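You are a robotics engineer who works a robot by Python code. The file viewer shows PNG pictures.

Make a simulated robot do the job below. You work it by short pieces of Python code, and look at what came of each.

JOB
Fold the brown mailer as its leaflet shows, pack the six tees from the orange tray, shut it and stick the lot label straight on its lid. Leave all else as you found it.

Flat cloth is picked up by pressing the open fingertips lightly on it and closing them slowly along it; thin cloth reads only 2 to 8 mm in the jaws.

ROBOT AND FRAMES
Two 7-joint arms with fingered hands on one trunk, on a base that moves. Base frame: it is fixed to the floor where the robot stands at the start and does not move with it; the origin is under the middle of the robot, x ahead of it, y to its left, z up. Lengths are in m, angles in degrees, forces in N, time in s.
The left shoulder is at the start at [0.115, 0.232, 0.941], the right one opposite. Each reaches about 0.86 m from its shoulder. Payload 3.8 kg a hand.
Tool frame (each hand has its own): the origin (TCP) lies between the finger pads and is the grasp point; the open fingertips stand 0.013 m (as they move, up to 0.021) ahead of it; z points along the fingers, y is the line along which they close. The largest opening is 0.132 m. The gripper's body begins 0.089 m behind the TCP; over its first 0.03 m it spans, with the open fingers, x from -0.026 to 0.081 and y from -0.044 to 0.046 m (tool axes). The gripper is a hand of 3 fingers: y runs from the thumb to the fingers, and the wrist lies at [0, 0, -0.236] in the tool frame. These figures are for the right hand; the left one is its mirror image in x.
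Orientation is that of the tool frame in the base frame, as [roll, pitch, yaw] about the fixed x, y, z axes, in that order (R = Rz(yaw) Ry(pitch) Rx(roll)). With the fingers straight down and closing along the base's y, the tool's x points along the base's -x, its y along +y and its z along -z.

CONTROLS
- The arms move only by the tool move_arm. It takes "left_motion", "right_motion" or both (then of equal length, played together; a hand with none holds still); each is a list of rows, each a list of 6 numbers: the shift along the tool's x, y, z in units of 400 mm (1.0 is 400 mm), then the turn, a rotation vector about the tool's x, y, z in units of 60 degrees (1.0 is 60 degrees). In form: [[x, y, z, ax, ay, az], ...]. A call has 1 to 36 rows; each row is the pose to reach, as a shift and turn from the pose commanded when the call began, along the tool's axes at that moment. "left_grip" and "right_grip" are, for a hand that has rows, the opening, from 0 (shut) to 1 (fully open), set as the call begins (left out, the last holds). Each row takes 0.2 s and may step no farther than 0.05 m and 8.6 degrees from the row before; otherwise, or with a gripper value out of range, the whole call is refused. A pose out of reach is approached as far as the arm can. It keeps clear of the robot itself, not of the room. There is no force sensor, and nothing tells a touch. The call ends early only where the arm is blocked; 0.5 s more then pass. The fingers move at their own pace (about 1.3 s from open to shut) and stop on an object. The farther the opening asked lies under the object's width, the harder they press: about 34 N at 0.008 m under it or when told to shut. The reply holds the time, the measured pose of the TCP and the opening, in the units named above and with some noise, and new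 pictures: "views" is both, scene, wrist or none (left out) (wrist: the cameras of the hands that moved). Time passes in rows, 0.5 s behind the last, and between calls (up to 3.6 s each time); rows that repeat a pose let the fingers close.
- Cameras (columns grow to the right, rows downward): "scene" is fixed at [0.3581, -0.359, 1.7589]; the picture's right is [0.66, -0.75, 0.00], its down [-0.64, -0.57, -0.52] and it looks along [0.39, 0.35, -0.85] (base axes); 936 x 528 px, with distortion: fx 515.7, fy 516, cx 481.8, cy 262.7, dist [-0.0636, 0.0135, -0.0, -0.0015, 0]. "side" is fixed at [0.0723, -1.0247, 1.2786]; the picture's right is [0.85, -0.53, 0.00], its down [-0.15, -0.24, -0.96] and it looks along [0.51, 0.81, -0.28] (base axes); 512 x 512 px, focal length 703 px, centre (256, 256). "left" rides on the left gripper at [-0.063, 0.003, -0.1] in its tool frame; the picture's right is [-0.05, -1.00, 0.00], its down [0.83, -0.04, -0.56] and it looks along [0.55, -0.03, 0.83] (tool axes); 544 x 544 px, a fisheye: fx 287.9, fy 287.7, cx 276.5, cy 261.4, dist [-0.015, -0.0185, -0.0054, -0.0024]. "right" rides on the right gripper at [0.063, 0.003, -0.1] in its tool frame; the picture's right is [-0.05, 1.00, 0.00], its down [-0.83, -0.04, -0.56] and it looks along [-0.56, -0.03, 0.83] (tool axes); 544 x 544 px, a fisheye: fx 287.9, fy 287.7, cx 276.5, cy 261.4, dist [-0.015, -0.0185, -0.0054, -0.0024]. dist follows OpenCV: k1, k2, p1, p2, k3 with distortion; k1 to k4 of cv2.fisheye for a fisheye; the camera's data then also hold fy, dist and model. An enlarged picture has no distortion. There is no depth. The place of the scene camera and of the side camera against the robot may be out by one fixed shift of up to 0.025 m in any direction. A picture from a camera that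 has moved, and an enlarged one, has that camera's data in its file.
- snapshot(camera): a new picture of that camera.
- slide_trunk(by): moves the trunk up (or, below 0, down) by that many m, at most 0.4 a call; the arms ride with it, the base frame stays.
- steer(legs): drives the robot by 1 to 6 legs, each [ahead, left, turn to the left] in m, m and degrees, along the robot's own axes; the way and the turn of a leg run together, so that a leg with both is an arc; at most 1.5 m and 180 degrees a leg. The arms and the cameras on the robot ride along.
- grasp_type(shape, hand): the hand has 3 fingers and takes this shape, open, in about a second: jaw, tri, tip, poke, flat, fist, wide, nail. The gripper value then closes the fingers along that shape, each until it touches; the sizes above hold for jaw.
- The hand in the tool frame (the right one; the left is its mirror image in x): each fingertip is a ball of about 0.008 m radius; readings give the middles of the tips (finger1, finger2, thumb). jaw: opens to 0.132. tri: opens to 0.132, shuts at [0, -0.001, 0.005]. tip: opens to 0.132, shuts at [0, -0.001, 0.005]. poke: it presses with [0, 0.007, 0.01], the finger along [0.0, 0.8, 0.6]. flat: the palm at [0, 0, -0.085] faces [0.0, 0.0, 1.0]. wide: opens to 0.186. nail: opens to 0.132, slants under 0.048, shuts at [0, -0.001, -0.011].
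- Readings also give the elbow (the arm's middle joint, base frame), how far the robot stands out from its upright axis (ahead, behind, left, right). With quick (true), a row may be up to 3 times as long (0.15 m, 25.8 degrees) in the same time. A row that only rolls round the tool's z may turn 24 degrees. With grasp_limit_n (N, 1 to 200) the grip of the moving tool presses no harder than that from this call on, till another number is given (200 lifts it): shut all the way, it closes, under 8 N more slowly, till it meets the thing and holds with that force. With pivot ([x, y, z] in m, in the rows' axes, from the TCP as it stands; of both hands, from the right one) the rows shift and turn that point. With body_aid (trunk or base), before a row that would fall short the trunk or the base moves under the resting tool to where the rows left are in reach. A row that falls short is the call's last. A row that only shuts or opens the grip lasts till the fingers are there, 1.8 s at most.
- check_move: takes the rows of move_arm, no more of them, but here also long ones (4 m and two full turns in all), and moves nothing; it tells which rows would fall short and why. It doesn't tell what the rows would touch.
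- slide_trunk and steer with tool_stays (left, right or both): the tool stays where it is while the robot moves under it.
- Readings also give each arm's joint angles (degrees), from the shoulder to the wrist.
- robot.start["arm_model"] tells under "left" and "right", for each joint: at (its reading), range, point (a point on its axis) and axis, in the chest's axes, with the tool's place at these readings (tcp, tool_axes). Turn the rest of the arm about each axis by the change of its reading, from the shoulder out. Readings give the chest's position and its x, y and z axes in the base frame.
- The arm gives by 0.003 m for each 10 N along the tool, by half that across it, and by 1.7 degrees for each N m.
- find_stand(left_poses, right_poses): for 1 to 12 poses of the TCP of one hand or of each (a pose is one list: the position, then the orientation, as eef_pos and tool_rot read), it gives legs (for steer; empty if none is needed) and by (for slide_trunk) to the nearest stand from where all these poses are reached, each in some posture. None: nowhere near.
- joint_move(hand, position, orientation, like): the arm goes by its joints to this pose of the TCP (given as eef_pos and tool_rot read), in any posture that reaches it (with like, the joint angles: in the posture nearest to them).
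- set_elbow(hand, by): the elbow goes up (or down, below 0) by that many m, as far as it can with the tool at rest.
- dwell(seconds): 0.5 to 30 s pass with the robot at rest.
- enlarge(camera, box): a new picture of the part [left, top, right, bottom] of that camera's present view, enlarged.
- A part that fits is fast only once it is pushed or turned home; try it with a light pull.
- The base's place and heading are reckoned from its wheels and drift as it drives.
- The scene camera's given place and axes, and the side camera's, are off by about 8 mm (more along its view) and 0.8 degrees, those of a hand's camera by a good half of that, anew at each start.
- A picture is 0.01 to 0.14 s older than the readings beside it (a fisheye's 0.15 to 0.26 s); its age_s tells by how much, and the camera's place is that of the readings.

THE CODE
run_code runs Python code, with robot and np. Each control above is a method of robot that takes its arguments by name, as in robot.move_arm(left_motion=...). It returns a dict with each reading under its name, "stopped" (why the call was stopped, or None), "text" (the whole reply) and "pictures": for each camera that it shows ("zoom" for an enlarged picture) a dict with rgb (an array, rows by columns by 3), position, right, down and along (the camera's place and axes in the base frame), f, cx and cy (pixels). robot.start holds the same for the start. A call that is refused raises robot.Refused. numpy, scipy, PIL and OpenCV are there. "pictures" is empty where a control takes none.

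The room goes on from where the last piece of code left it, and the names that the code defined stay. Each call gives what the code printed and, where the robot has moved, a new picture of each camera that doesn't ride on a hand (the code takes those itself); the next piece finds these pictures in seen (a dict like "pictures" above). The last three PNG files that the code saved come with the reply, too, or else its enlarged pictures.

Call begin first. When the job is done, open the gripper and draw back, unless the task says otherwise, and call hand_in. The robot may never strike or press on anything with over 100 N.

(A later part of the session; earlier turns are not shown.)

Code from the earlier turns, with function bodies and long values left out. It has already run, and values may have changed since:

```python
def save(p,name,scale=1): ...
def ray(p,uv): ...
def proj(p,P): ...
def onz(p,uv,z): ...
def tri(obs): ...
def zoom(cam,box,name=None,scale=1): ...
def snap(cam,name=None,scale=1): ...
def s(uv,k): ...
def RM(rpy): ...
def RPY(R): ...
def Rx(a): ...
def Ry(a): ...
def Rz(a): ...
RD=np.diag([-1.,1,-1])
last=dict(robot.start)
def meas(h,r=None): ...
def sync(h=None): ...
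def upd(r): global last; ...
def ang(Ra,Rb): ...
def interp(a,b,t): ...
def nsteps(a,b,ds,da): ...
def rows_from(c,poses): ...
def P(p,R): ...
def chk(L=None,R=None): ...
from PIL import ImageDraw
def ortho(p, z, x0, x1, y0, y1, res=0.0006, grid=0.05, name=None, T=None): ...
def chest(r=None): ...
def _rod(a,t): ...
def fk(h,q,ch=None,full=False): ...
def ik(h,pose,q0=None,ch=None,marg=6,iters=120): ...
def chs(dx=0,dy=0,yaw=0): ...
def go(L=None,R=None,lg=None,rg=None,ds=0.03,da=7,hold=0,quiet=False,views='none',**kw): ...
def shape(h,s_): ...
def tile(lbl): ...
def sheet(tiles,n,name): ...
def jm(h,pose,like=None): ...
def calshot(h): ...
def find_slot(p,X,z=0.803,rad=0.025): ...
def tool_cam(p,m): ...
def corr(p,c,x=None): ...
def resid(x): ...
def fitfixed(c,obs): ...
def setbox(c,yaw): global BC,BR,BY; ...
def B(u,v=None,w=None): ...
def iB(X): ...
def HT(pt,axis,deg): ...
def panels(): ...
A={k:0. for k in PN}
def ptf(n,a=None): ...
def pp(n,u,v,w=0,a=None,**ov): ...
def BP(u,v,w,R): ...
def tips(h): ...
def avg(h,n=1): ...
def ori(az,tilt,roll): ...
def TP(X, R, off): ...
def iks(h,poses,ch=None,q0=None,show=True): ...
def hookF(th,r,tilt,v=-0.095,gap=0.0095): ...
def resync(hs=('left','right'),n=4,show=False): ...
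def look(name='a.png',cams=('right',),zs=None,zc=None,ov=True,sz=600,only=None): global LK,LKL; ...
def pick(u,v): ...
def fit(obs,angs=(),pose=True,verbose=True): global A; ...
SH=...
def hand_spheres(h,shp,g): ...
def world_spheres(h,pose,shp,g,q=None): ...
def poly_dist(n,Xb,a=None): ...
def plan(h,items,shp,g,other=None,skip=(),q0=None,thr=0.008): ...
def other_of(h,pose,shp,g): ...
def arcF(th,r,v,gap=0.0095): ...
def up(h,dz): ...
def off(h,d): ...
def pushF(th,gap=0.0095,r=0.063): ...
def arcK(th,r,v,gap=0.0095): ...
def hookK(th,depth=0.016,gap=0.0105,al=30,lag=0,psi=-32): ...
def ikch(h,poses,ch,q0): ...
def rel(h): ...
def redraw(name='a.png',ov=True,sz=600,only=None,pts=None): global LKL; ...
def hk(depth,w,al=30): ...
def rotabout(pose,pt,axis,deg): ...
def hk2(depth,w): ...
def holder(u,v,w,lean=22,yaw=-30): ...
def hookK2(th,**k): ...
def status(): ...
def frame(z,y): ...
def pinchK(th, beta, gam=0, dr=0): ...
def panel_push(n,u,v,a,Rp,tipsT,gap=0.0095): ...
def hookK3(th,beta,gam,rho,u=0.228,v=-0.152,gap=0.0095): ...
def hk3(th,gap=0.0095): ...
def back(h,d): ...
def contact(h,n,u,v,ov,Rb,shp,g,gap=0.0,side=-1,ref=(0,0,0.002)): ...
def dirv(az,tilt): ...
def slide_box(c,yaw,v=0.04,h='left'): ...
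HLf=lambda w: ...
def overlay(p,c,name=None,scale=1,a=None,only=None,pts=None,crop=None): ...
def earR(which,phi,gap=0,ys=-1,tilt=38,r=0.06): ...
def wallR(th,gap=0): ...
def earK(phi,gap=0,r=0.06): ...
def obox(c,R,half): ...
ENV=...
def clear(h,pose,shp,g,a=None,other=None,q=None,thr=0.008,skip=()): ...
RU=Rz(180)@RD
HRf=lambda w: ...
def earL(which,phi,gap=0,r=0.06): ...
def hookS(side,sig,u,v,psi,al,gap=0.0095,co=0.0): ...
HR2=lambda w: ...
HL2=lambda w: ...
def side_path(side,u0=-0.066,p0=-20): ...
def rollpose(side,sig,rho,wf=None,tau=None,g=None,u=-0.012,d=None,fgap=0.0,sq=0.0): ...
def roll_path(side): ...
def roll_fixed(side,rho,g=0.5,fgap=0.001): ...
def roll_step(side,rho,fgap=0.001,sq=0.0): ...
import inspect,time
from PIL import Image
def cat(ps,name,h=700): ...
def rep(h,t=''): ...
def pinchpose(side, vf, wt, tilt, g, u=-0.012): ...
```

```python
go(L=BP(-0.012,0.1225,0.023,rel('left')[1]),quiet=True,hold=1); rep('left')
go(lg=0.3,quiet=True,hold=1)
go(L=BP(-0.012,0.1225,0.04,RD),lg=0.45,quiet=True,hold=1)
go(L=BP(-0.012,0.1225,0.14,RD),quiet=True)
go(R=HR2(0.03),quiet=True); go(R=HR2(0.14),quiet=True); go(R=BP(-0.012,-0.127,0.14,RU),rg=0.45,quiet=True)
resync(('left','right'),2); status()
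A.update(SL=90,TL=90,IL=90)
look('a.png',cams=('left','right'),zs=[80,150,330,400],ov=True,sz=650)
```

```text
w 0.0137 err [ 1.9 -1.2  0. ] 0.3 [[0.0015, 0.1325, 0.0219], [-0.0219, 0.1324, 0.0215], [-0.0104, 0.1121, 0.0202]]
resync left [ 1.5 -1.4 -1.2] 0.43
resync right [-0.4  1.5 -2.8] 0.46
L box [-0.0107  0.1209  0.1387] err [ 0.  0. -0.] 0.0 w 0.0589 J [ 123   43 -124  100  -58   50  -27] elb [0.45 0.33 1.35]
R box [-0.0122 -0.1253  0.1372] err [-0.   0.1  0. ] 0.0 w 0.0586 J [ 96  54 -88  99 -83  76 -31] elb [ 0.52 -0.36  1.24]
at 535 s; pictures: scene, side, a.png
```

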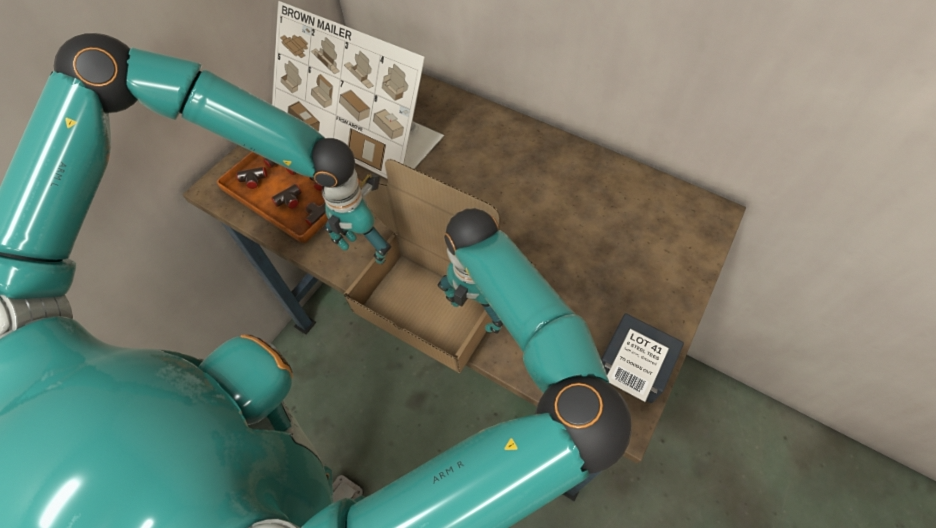

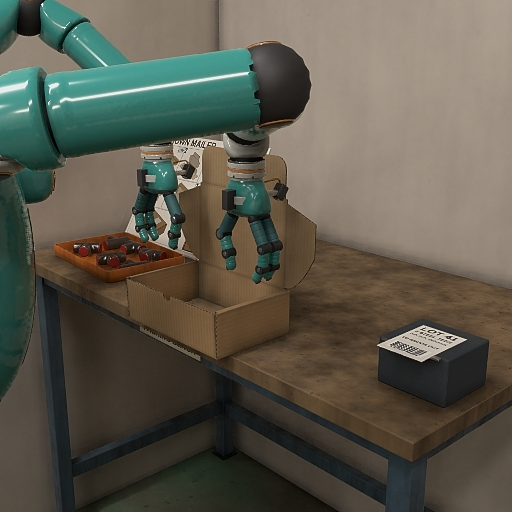

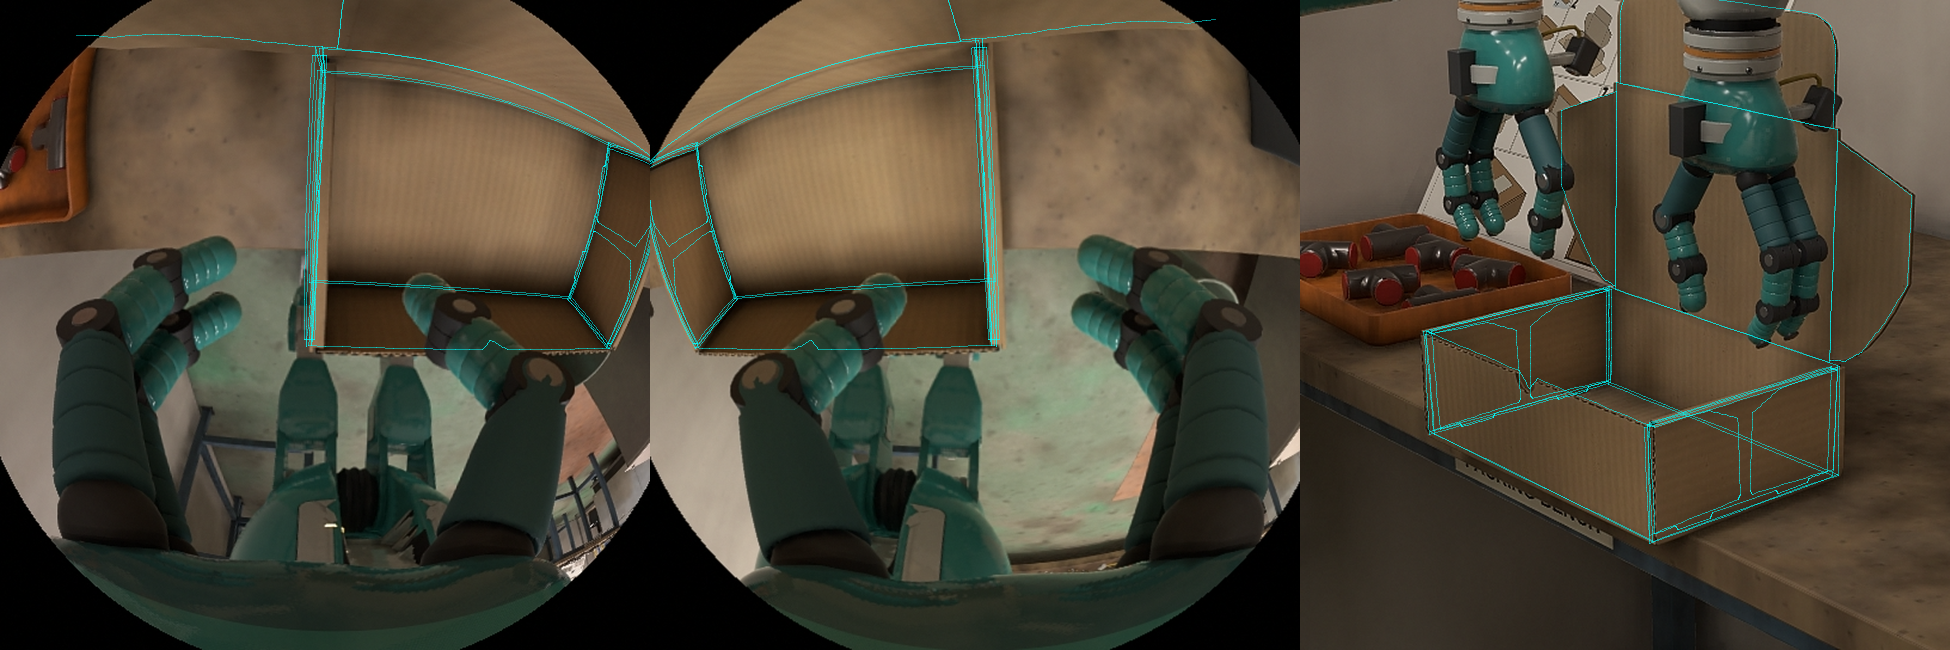

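```python
setbox(B(0,-0.0025,0),BY)
go(L=BP(-0.012,0.1245,0.05,RD),R=BP(-0.012,-0.1245,0.05,RU),lg=0.3,rg=0.3,quiet=True)
go(lg=0.0,rg=0.0,grasp_limit_n=15,hold=3); rep('left'); rep('right')
d=np.array([0.045,-0.05,0])
go(L=off('left',[0,0,0.001]),R=off('right',[0,0,0.001]),quiet=True)
go(L=off('left',d),R=off('right',d),ds=0.01); rep('left'); rep('right')
go(L=off('left',[0,0,-0.001]),R=off('right',[0,0,-0.001]),quiet=True)
setbox(B(*d),BY)
go(lg=0.4,rg=0.4,hold=2,quiet=True)
go(L=BP(-0.012,0.1245,0.14,RD),R=BP(-0.012,-0.1245,0.14,RU))
look('a.png',cams=('left','right'),zs=[120,150,370,400],ov=True,sz=650)
```

```text
L box [-0.0126  0.1242  0.0514] err [-0.6 -0.3  1.4] 0.3 w 0.0079 J [ 114   36 -127   96  -65   43  -24] elb [0.48 0.31 1.3 ]
R box [-0.0146 -0.1253  0.0507] err [-2.6 -0.8  0.7] 0.2 w 0.0047 J [ 89  49 -93  96 -90  68 -30] elb [ 0.53 -0.34  1.2 ]
 w 0.0079 err [-0.6 -0.3  1.4] 0.3 [[-0.0009, 0.135, 0.0465], [-0.0251, 0.1362, 0.0473], [-0.0122, 0.114, 0.0486]]
 w 0.0047 err [-2.6 -0.8  0.7] 0.2 [[-0.0028, -0.1346, 0.0458], [-0.0261, -0.1356, 0.0453], [-0.014, -0.1142, 0.0467]]
L box [0.0311 0.0735 0.0499] err [-1.9 -1.  -1.1] 0.4 w 0.0079 J [ 111   28 -123   79  -58   50  -31] elb [0.49 0.27 1.27]
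R box [ 0.0306 -0.1782  0.0548] err [-2.4 -3.7  3.8] 0.1 w 0.0046 J [ 88  51 -91  85 -86  70 -43] elb [ 0.53 -0.36  1.19]
 w 0.0079 err [-1.9 -1.  -1.1] 0.4 [[0.0428, 0.0843, 0.0449], [0.0186, 0.0854, 0.0458], [0.0315, 0.0633, 0.0471]]
 w 0.0046 err [-2.4 -3.7  3.8] 0.1 [[0.0423, -0.1875, 0.0498], [0.0185, -0.1875, 0.0497], [0.0312, -0.1671, 0.0508]]
L box [-0.0117  0.1237  0.1351] err [ 0.3 -0.8 -4.9] 0.1 w 0.0527 J [ 118   34 -119   83  -55   58  -32] elb [0.47 0.29 1.32]
R box [-0.0154 -0.1279  0.1432] err [-3.4 -3.4  3.2] 0.1 w 0.0525 J [ 95  56 -88  88 -81  78 -44] elb [ 0.52 -0.37  1.24]
at 546 s; pictures: scene, side, a.png
```

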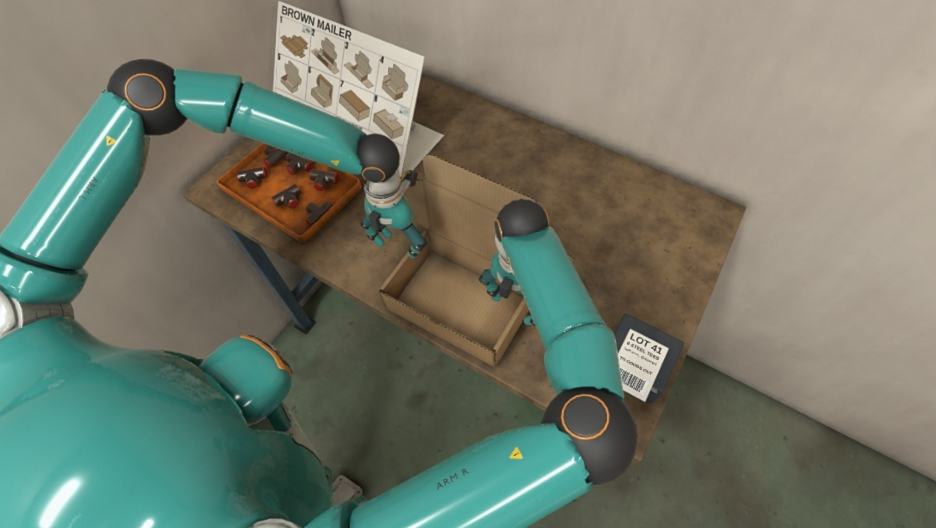

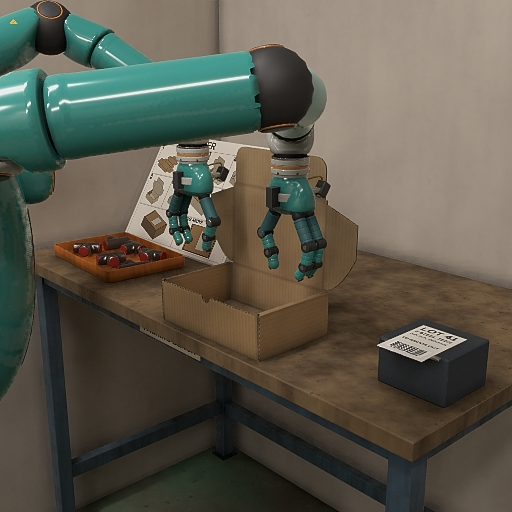

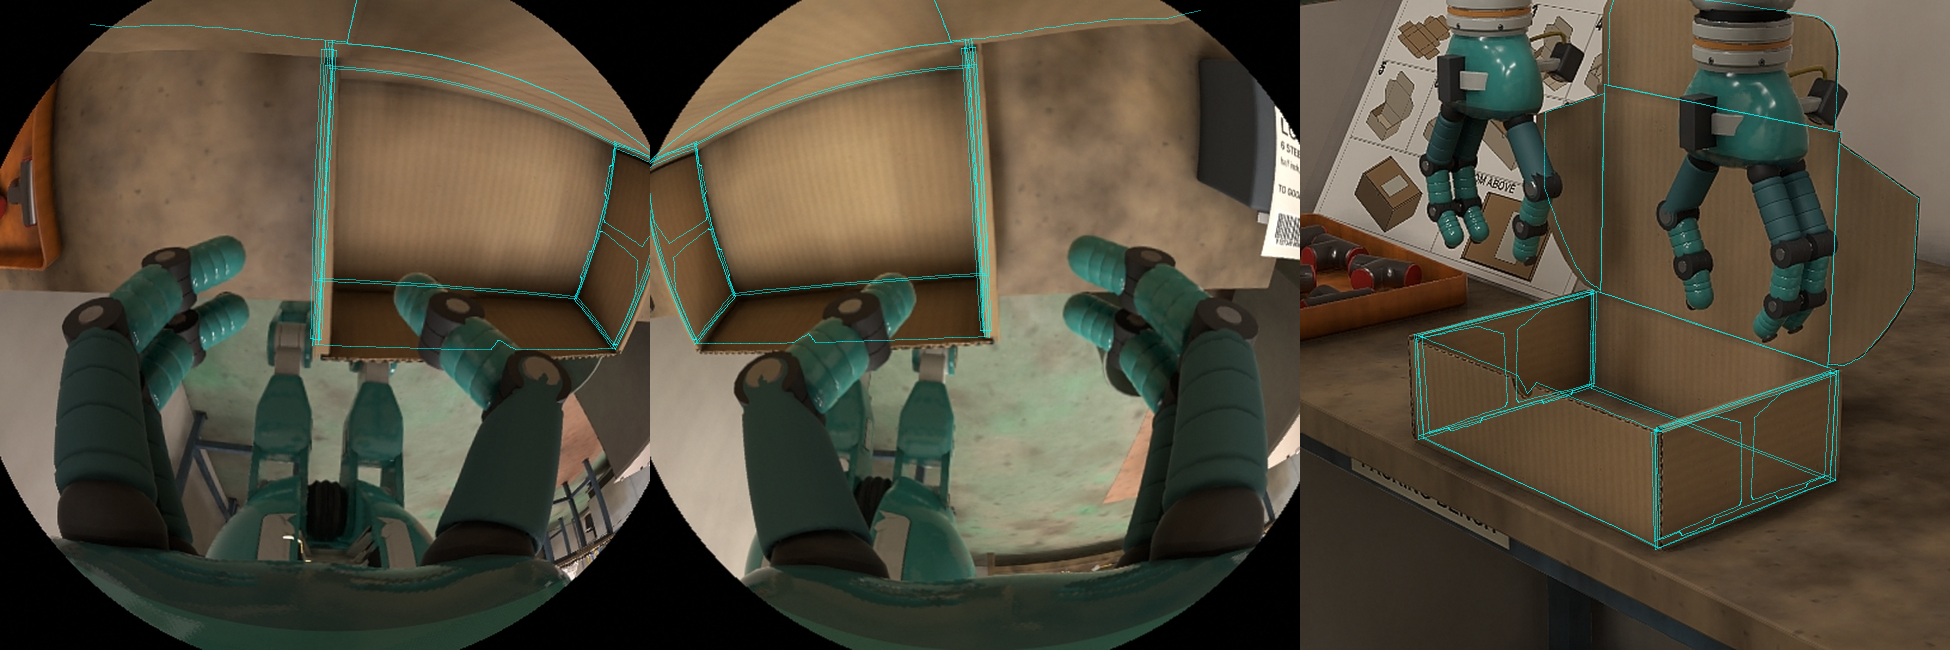

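```python
setbox(B(-0.002,-0.002,0),BY)
resync(('left','right'),1)
R10=Rz(10)
go(L=P([0.62,0.25,0.99],R10@RD),R=BP(-0.06,-0.2,0.2,RU),quiet=True)
go(L=P([0.60,0.49,0.95],R10@RD),lg=1.0); resync(('left',),1)
T1=snap('left'); T1z=zoom('left',[120,30,430,340]); T2=zoom('scene',[205,115,375,255]); T3=zoom('side',[40,190,200,320])
def cat(ps,name,h=700,gam=0.8):
    global CT; CT=[]
    T=[Image.fromarray(p['rgb']) for p in ps]; W=sum(t.width*h/t.height for t in T)
    if W>1990: h=int(h*1990/W)
    S=Image.new('RGB',(int(sum(int(t.width*h/t.height) for t in T)),h)); x=0
    for p,t in zip(ps,T):
        k=h/t.height; t=t.resize((int(t.width*k),h),Image.LANCZOS); S.paste(t,(x,0)); CT.append((p,x,k)); x+=t.width
    Image.fromarray((255*(np.asarray(S)/255.)**gam).astype(np.uint8)).save(name)
cat([T1z],'a.png',h=1000); print(T1z['rgb'].shape)
```

```text
resync left [ 1.  -1.1 -3.3] 0.12
resync right [-1.5 -4.5  5.2] 0.15
L box [-0.0073  0.515   0.1476] err [-0.8  1.7  1.1] 0.1 w 0.1319 J [ 109   81 -122   85  -65   65  -72] elb [0.32 0.5  1.3 ]
R box [-0.0605 -0.1992  0.197 ] err [-0.5  0.8 -3. ] 0.1 w 0.0525 J [ 98  72 -87  99 -77  81 -48] elb [ 0.47 -0.44  1.28]
resync left [-1.6  1.2  0.8] 0.10
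(544, 544, 3)
at 551 s; pictures: scene, side, a.png
```

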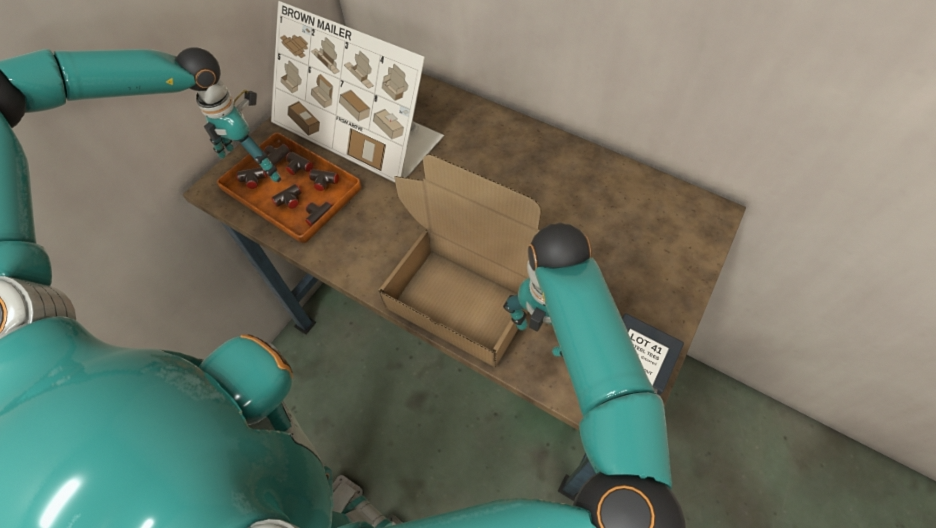

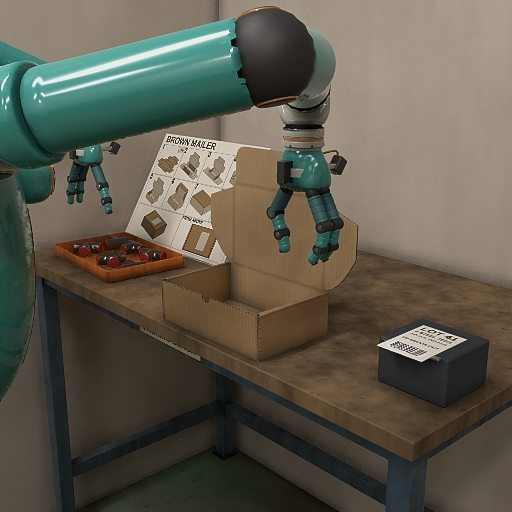

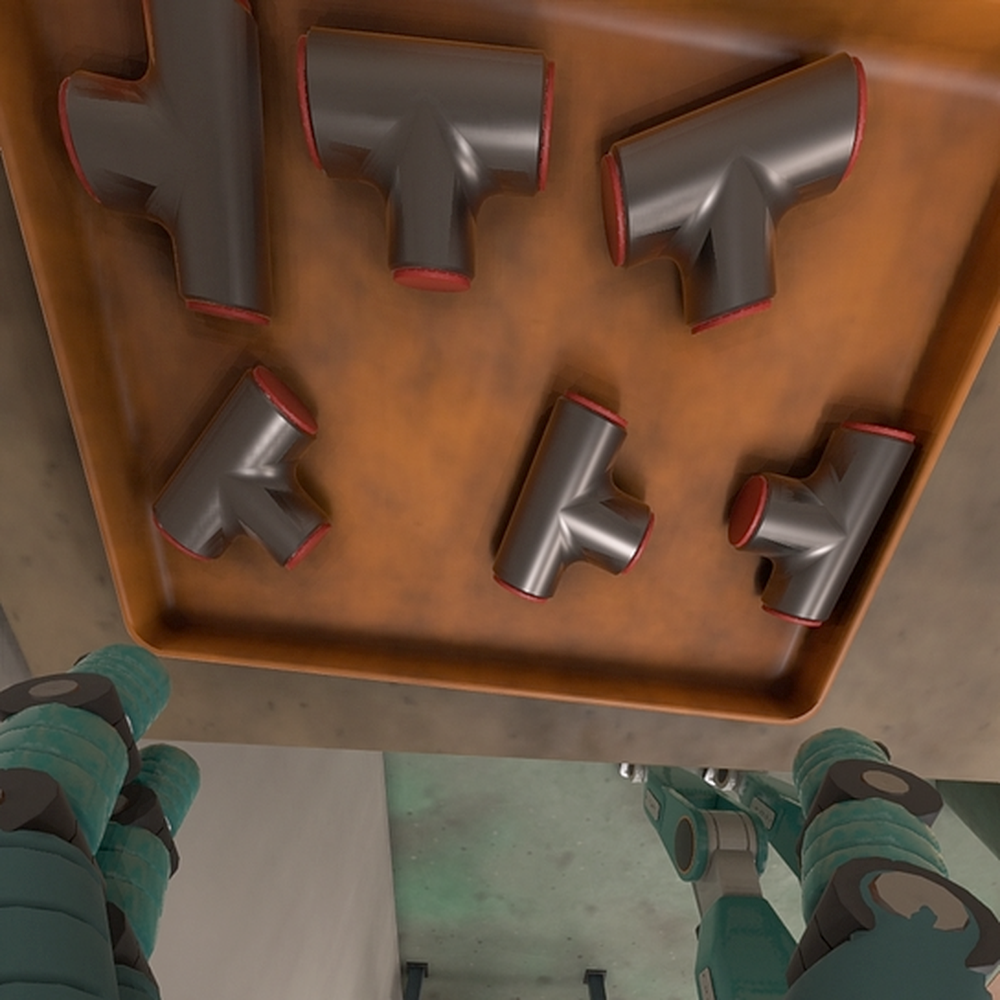

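```python
go(L=P([0.645,0.44,0.94],R10@RD),quiet=True,hold=1)
T4=snap('left')
I1=ortho(corr(T1,'left'),0.818,0.53,0.80,0.33,0.66,res=0.00034,grid=0.02)
I2=ortho(corr(T4,'left'),0.818,0.53,0.80,0.33,0.66,res=0.00034,grid=0.02)
S=Image.new('RGB',(I1.width*2,I1.height)); S.paste(I1,(0,0)); S.paste(I2,(I1.width,0)); S.save('a.png'); print(S.size)
```

```text
(1942, 795)
at 552 s; pictures: scene, side, a.png
```

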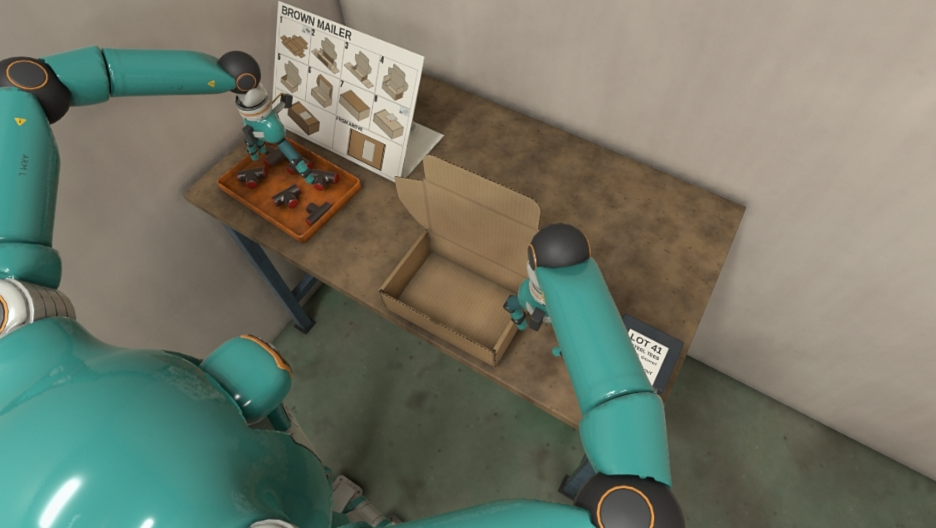

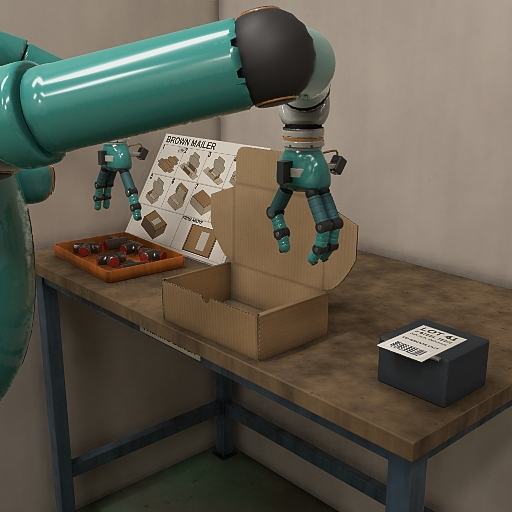

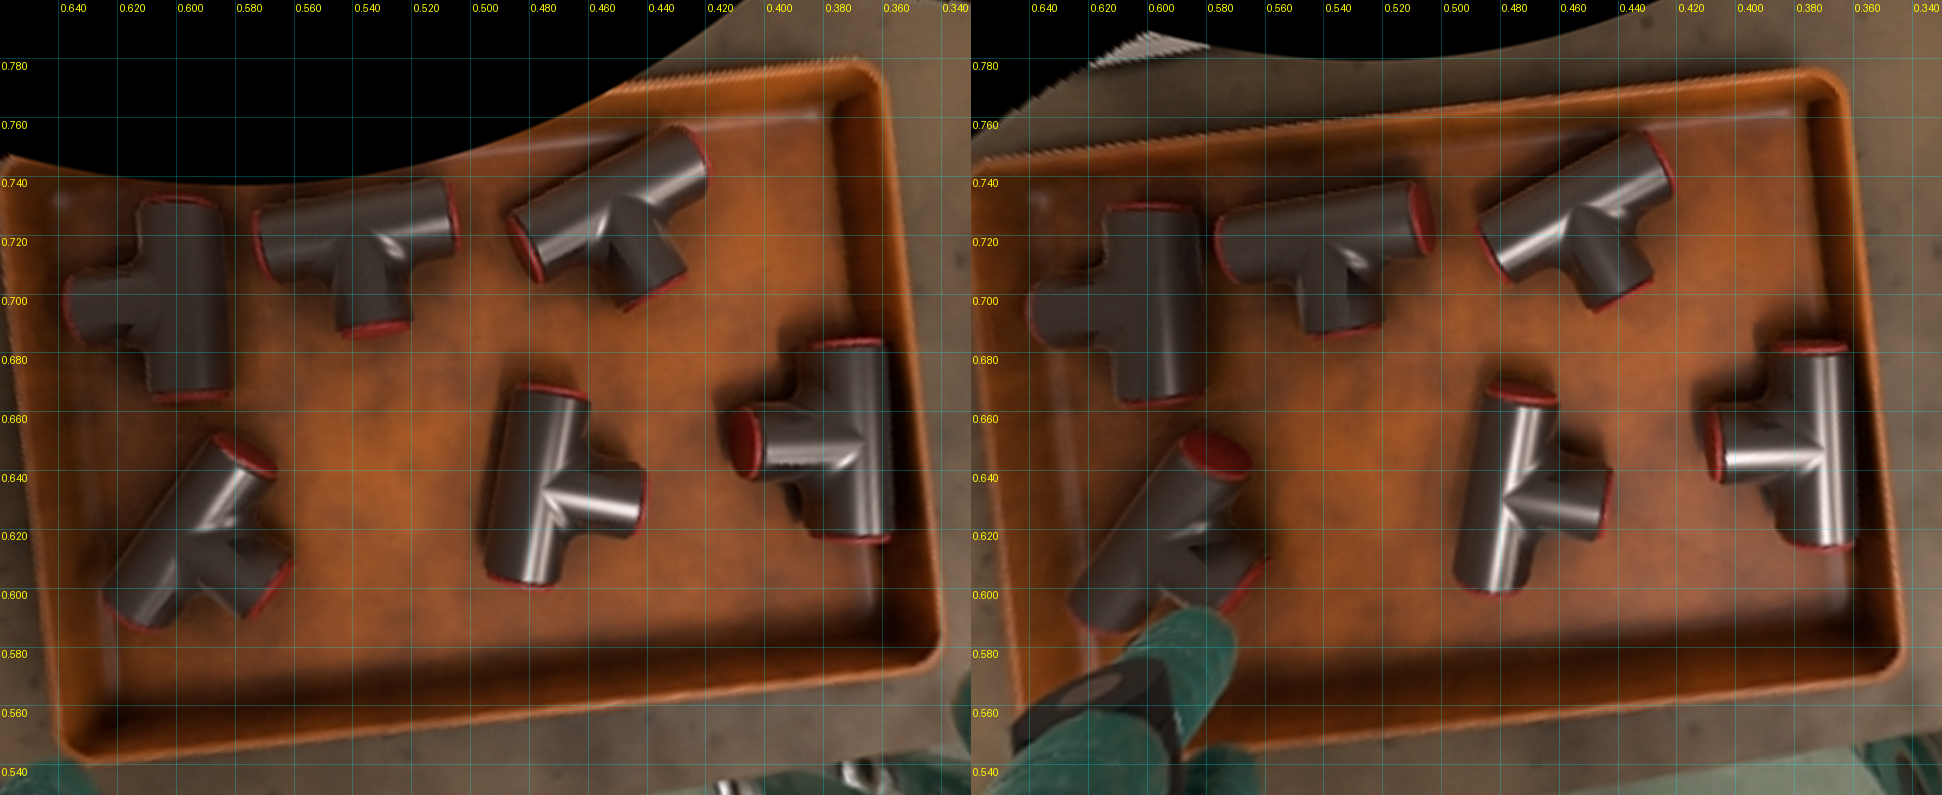

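```python
print({k:sorted(v) for k,v in SH.items()}); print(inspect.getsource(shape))
go(L=P([0.60,0.40,0.97],R10@RD),quiet=True)
ims=[]
for sh in ('tri','tip'):
    shape('left',sh)
    for g in (1.0,0.58,0.3,0.0):
        go(lg=g,quiet=True); print(sh,g,last['left_width'],np.round(last['left_fingertips'],4).tolist())
        if g in (0.58,0.0): ims.append(snap('left'))
cat(ims,'a.png')
print(robot.start['arm_model']['left'].keys() if isinstance(robot.start['arm_model']['left'],dict) else '')
print([j['range'] for j in robot.start['arm_model']['left']['joints']])
```

```text
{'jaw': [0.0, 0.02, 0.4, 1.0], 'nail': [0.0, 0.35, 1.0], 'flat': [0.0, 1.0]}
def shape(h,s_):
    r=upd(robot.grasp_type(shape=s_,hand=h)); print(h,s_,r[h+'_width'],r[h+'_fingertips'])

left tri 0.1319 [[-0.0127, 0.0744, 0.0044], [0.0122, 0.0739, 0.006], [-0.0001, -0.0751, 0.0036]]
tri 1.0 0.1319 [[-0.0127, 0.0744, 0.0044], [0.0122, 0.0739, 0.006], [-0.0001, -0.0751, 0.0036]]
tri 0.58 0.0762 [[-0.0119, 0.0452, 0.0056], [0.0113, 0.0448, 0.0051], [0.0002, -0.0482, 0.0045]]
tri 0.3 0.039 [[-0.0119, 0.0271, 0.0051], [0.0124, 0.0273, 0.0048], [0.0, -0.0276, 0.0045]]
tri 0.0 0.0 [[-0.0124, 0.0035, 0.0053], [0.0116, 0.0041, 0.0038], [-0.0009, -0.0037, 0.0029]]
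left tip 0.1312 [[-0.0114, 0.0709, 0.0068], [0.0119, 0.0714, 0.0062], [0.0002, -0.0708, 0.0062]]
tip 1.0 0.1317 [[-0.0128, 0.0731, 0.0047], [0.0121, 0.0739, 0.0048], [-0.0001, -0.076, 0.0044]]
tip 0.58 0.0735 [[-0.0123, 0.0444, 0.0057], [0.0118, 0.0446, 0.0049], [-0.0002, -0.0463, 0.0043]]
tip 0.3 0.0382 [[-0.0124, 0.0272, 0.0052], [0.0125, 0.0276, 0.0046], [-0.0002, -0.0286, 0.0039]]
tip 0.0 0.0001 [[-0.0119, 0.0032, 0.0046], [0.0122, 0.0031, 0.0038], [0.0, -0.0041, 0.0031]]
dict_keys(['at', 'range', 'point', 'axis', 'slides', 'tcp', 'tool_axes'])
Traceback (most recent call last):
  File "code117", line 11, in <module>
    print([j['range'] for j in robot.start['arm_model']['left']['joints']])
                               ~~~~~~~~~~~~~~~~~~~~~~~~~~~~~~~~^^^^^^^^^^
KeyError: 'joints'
at 566 s; pictures: scene, side, a.png
```

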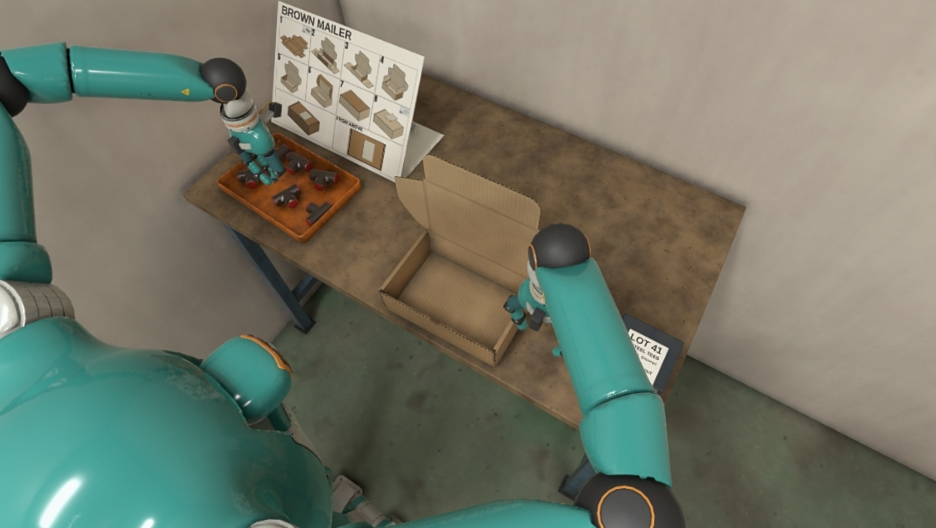

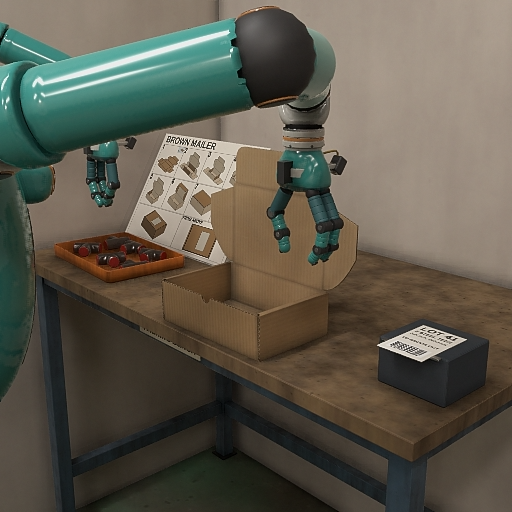

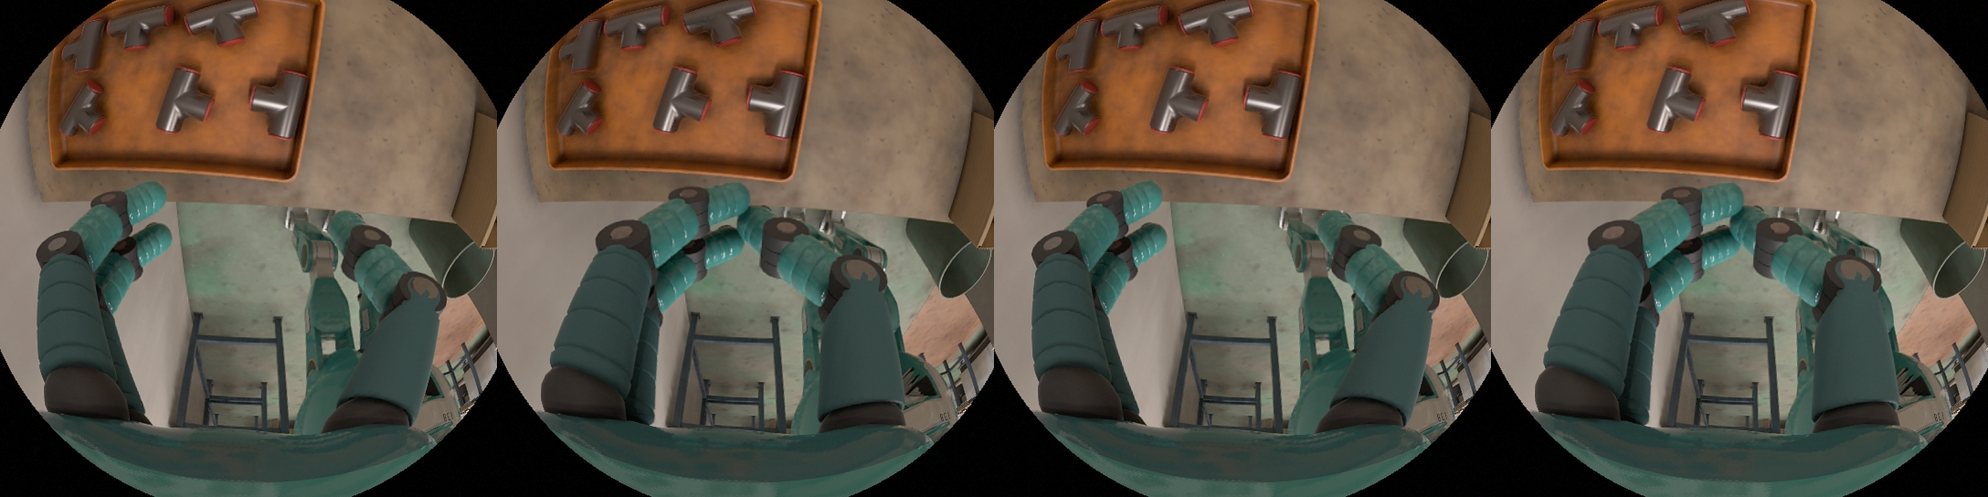

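```python
shape('left','jaw')
print(np.array(robot.start['arm_model']['left']['range']))
I1=ortho(corr(T1,'left'),0.828,0.53,0.80,0.33,0.66,res=0.00034,grid=0.02)
I2=ortho(corr(T4,'left'),0.828,0.53,0.80,0.33,0.66,res=0.00034,grid=0.02)
S=Image.new('RGB',(I1.width*2,I1.height)); S.paste(I1,(0,0)); S.paste(I2,(I1.width,0)); S.save('a.png')
I1=ortho(corr(T1,'left'),0.8035,0.53,0.80,0.33,0.66,res=0.00034,grid=0.02)
I2=ortho(corr(T4,'left'),0.8035,0.53,0.80,0.33,0.66,res=0.00034,grid=0.02)
S=Image.new('RGB',(I1.width*2,I1.height)); S.paste(I1,(0,0)); S.paste(I2,(I1.width,0)); S.save('b.png')
print(ENV)
```

```text
left jaw 0.1223 [[-0.0113, 0.0685, 0.0075], [0.0119, 0.0684, 0.0077], [-0.0005, -0.0701, 0.006]]
[[ -66.  170.]
 [ -23.  147.]
 [-147.  147.]
 [   2.  144.]
 [-164.  164.]
 [-115.  115.]
 [-172.  172.]]
{'disp': (array([ 0.8051, -0.3583,  0.84  ]), array([[ 0.9816, -0.1908,  0.    ],
       [ 0.1908,  0.9816,  0.    ],
       [ 0.    ,  0.    ,  1.    ]]), array([0.072 , 0.068 , 0.0382])), 'leaf': (array([0.8747, 0.527 , 0.9363]), array([[ 0.8609, -0.1697,  0.4795],
       [ 0.1518,  0.9855,  0.0763],
       [-0.4855,  0.0071,  0.8742]]), array([0.003 , 0.21  , 0.1508])), 'tray': (array([0.655, 0.5  , 0.82 ]), array([[ 0.9903, -0.1392,  0.    ],
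       [ 0.1392,  0.9903,  0.    ],
       [ 0.    ,  0.    ,  1.    ]]), array([0.105, 0.145, 0.022]))}
at 567 s; pictures: scene, side, a.png, b.png
```

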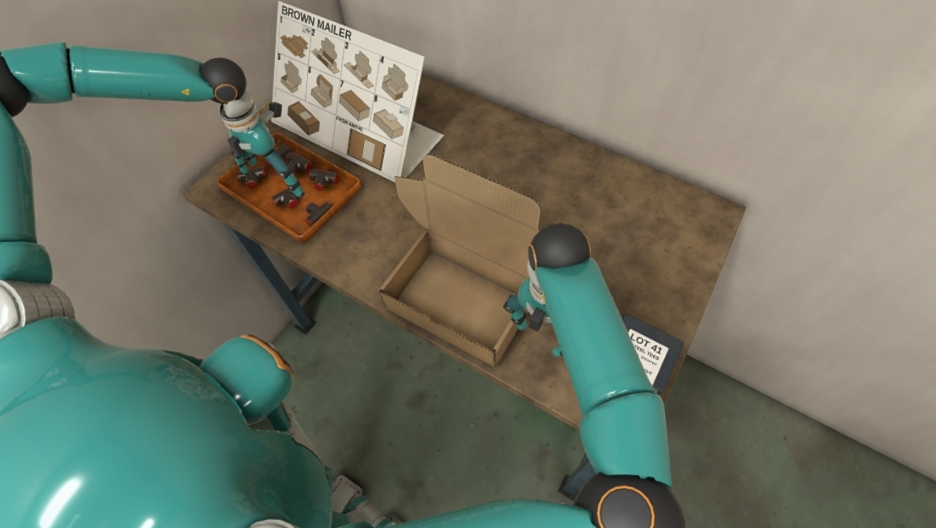

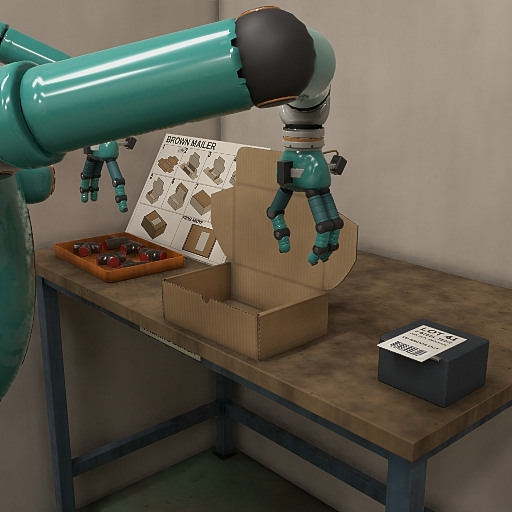

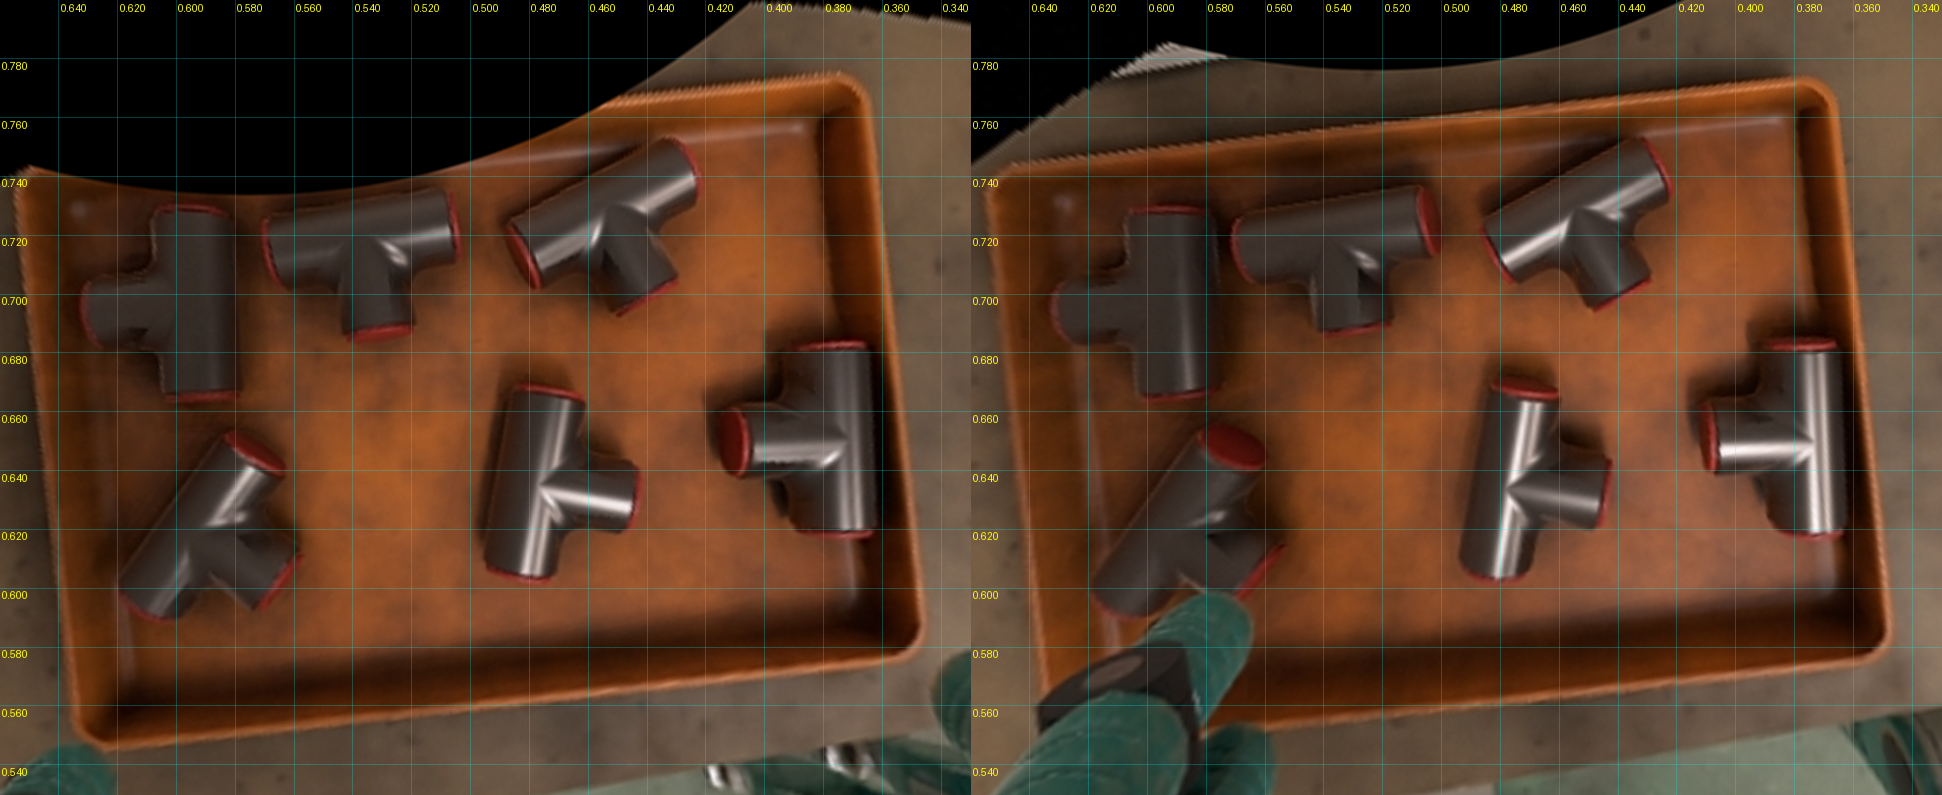

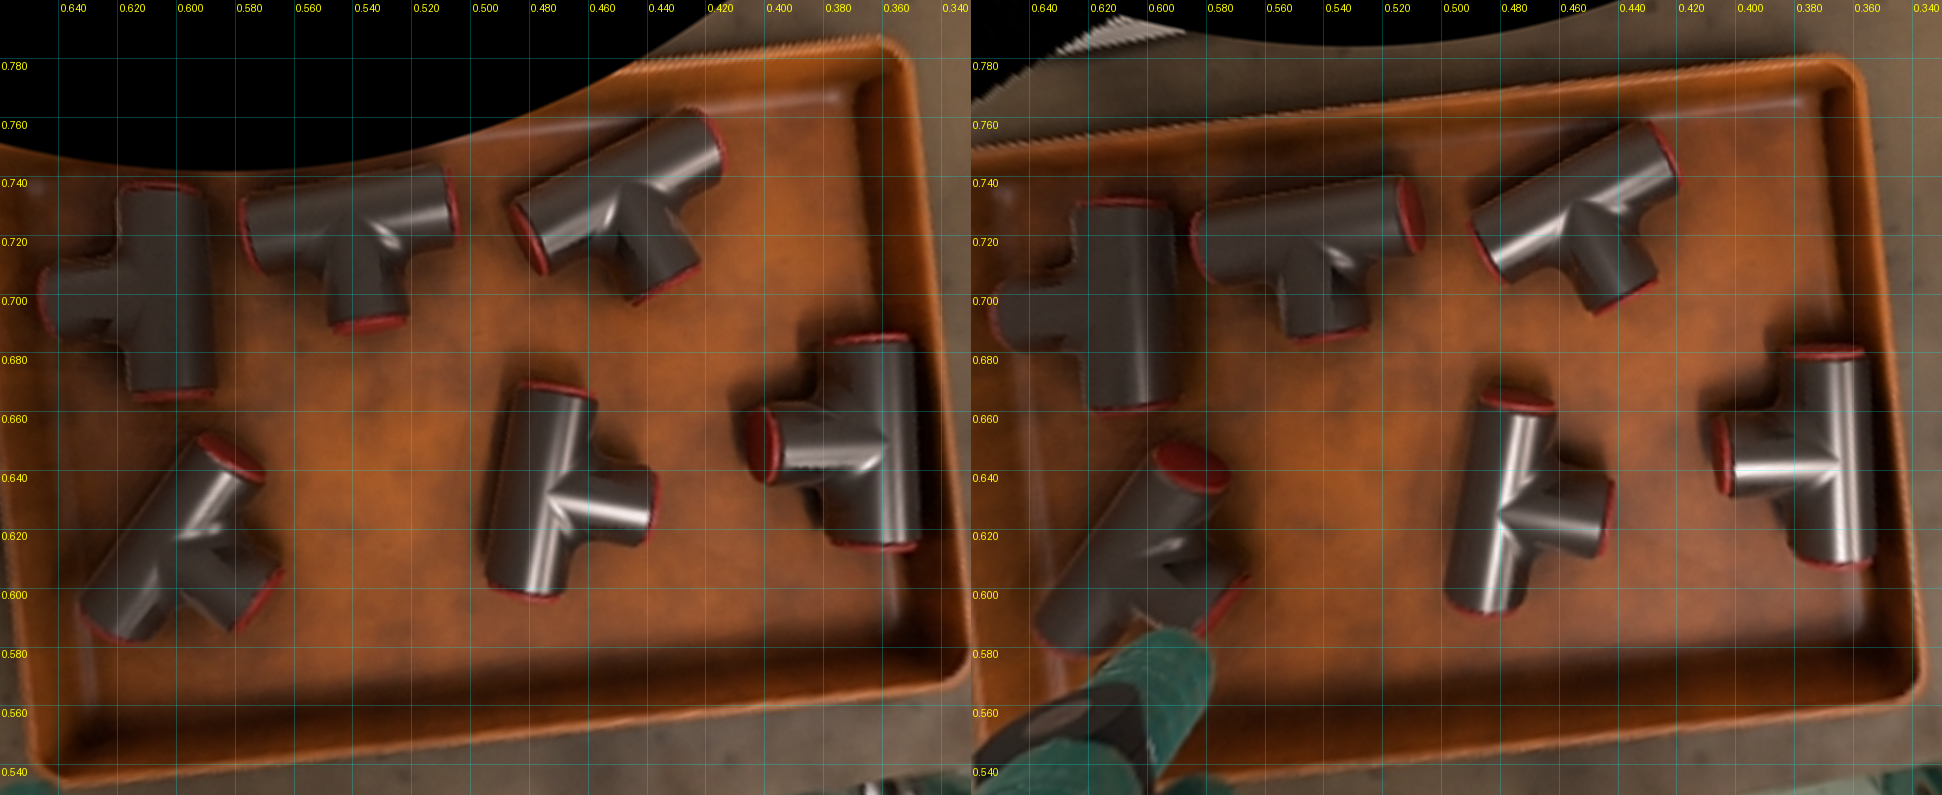

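```python
def teefit(z):
    p=corr(T1,'left'); out={}
    raw=dict(A=((552,393),(520,580),(643,502)),B=((848,343),(855,540),(745,443)),C=((245,455),(132,615),(272,590)),D=((527,248),(695,157),(655,290)),E=((262,243),(450,215),(373,330)),F=((177,200),(187,397),(67,303)))
    o=p['position']
    for k,v in raw.items():
        X=np.array([[0.80-b*0.00034,0.66-a*0.00034,0.818] for a,b in v]); out[k]=o+(X-o)*(z-o[2])/(0.818-o[2])
    return out
def rimfit(z):
    o=corr(T1,'left')['position']; X=np.array([[0.80-b*0.00034,0.66-a*0.00034,0.828] for a,b in ((926,657),(866,70),(12,170),(78,753))]); return o+(X-o)*(z-o[2])/(0.828-o[2])
T2=zoom('scene',[210,120,370,250]); T3=zoom('side',[50,190,190,330])
out=[]
for p,c in ((T3,'side'),(T2,'scene')):
    k=900/p['rgb'].shape[0]; I=Image.fromarray((255*(p['rgb']/255.)**0.7).astype(np.uint8)).resize((int(p['rgb'].shape[1]*k),900),Image.LANCZOS); d=ImageDraw.Draw(I); q=corr(p,c)
    for z,col in ((0.815,'cyan'),(0.825,'yellow')):
        for X in teefit(z).values():
            for uv in proj(q,X): x,y=(uv+0.5)*k; d.ellipse([x-2,y-2,x+2,y+2],fill=col)
        uv=(proj(q,rimfit(z+0.01))+0.5)*k; d.line([tuple(x) for x in uv]+[tuple(uv[0])],fill=col)
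    out.append(I)
out[1]=out[1].crop((250,0,1340,900))
S=Image.new('RGB',(1990,900)); S.paste(out[0],(0,0)); S.paste(out[1],(900,0)); S.save('a.png')
```

```text
at 568 s; pictures: a.png
```

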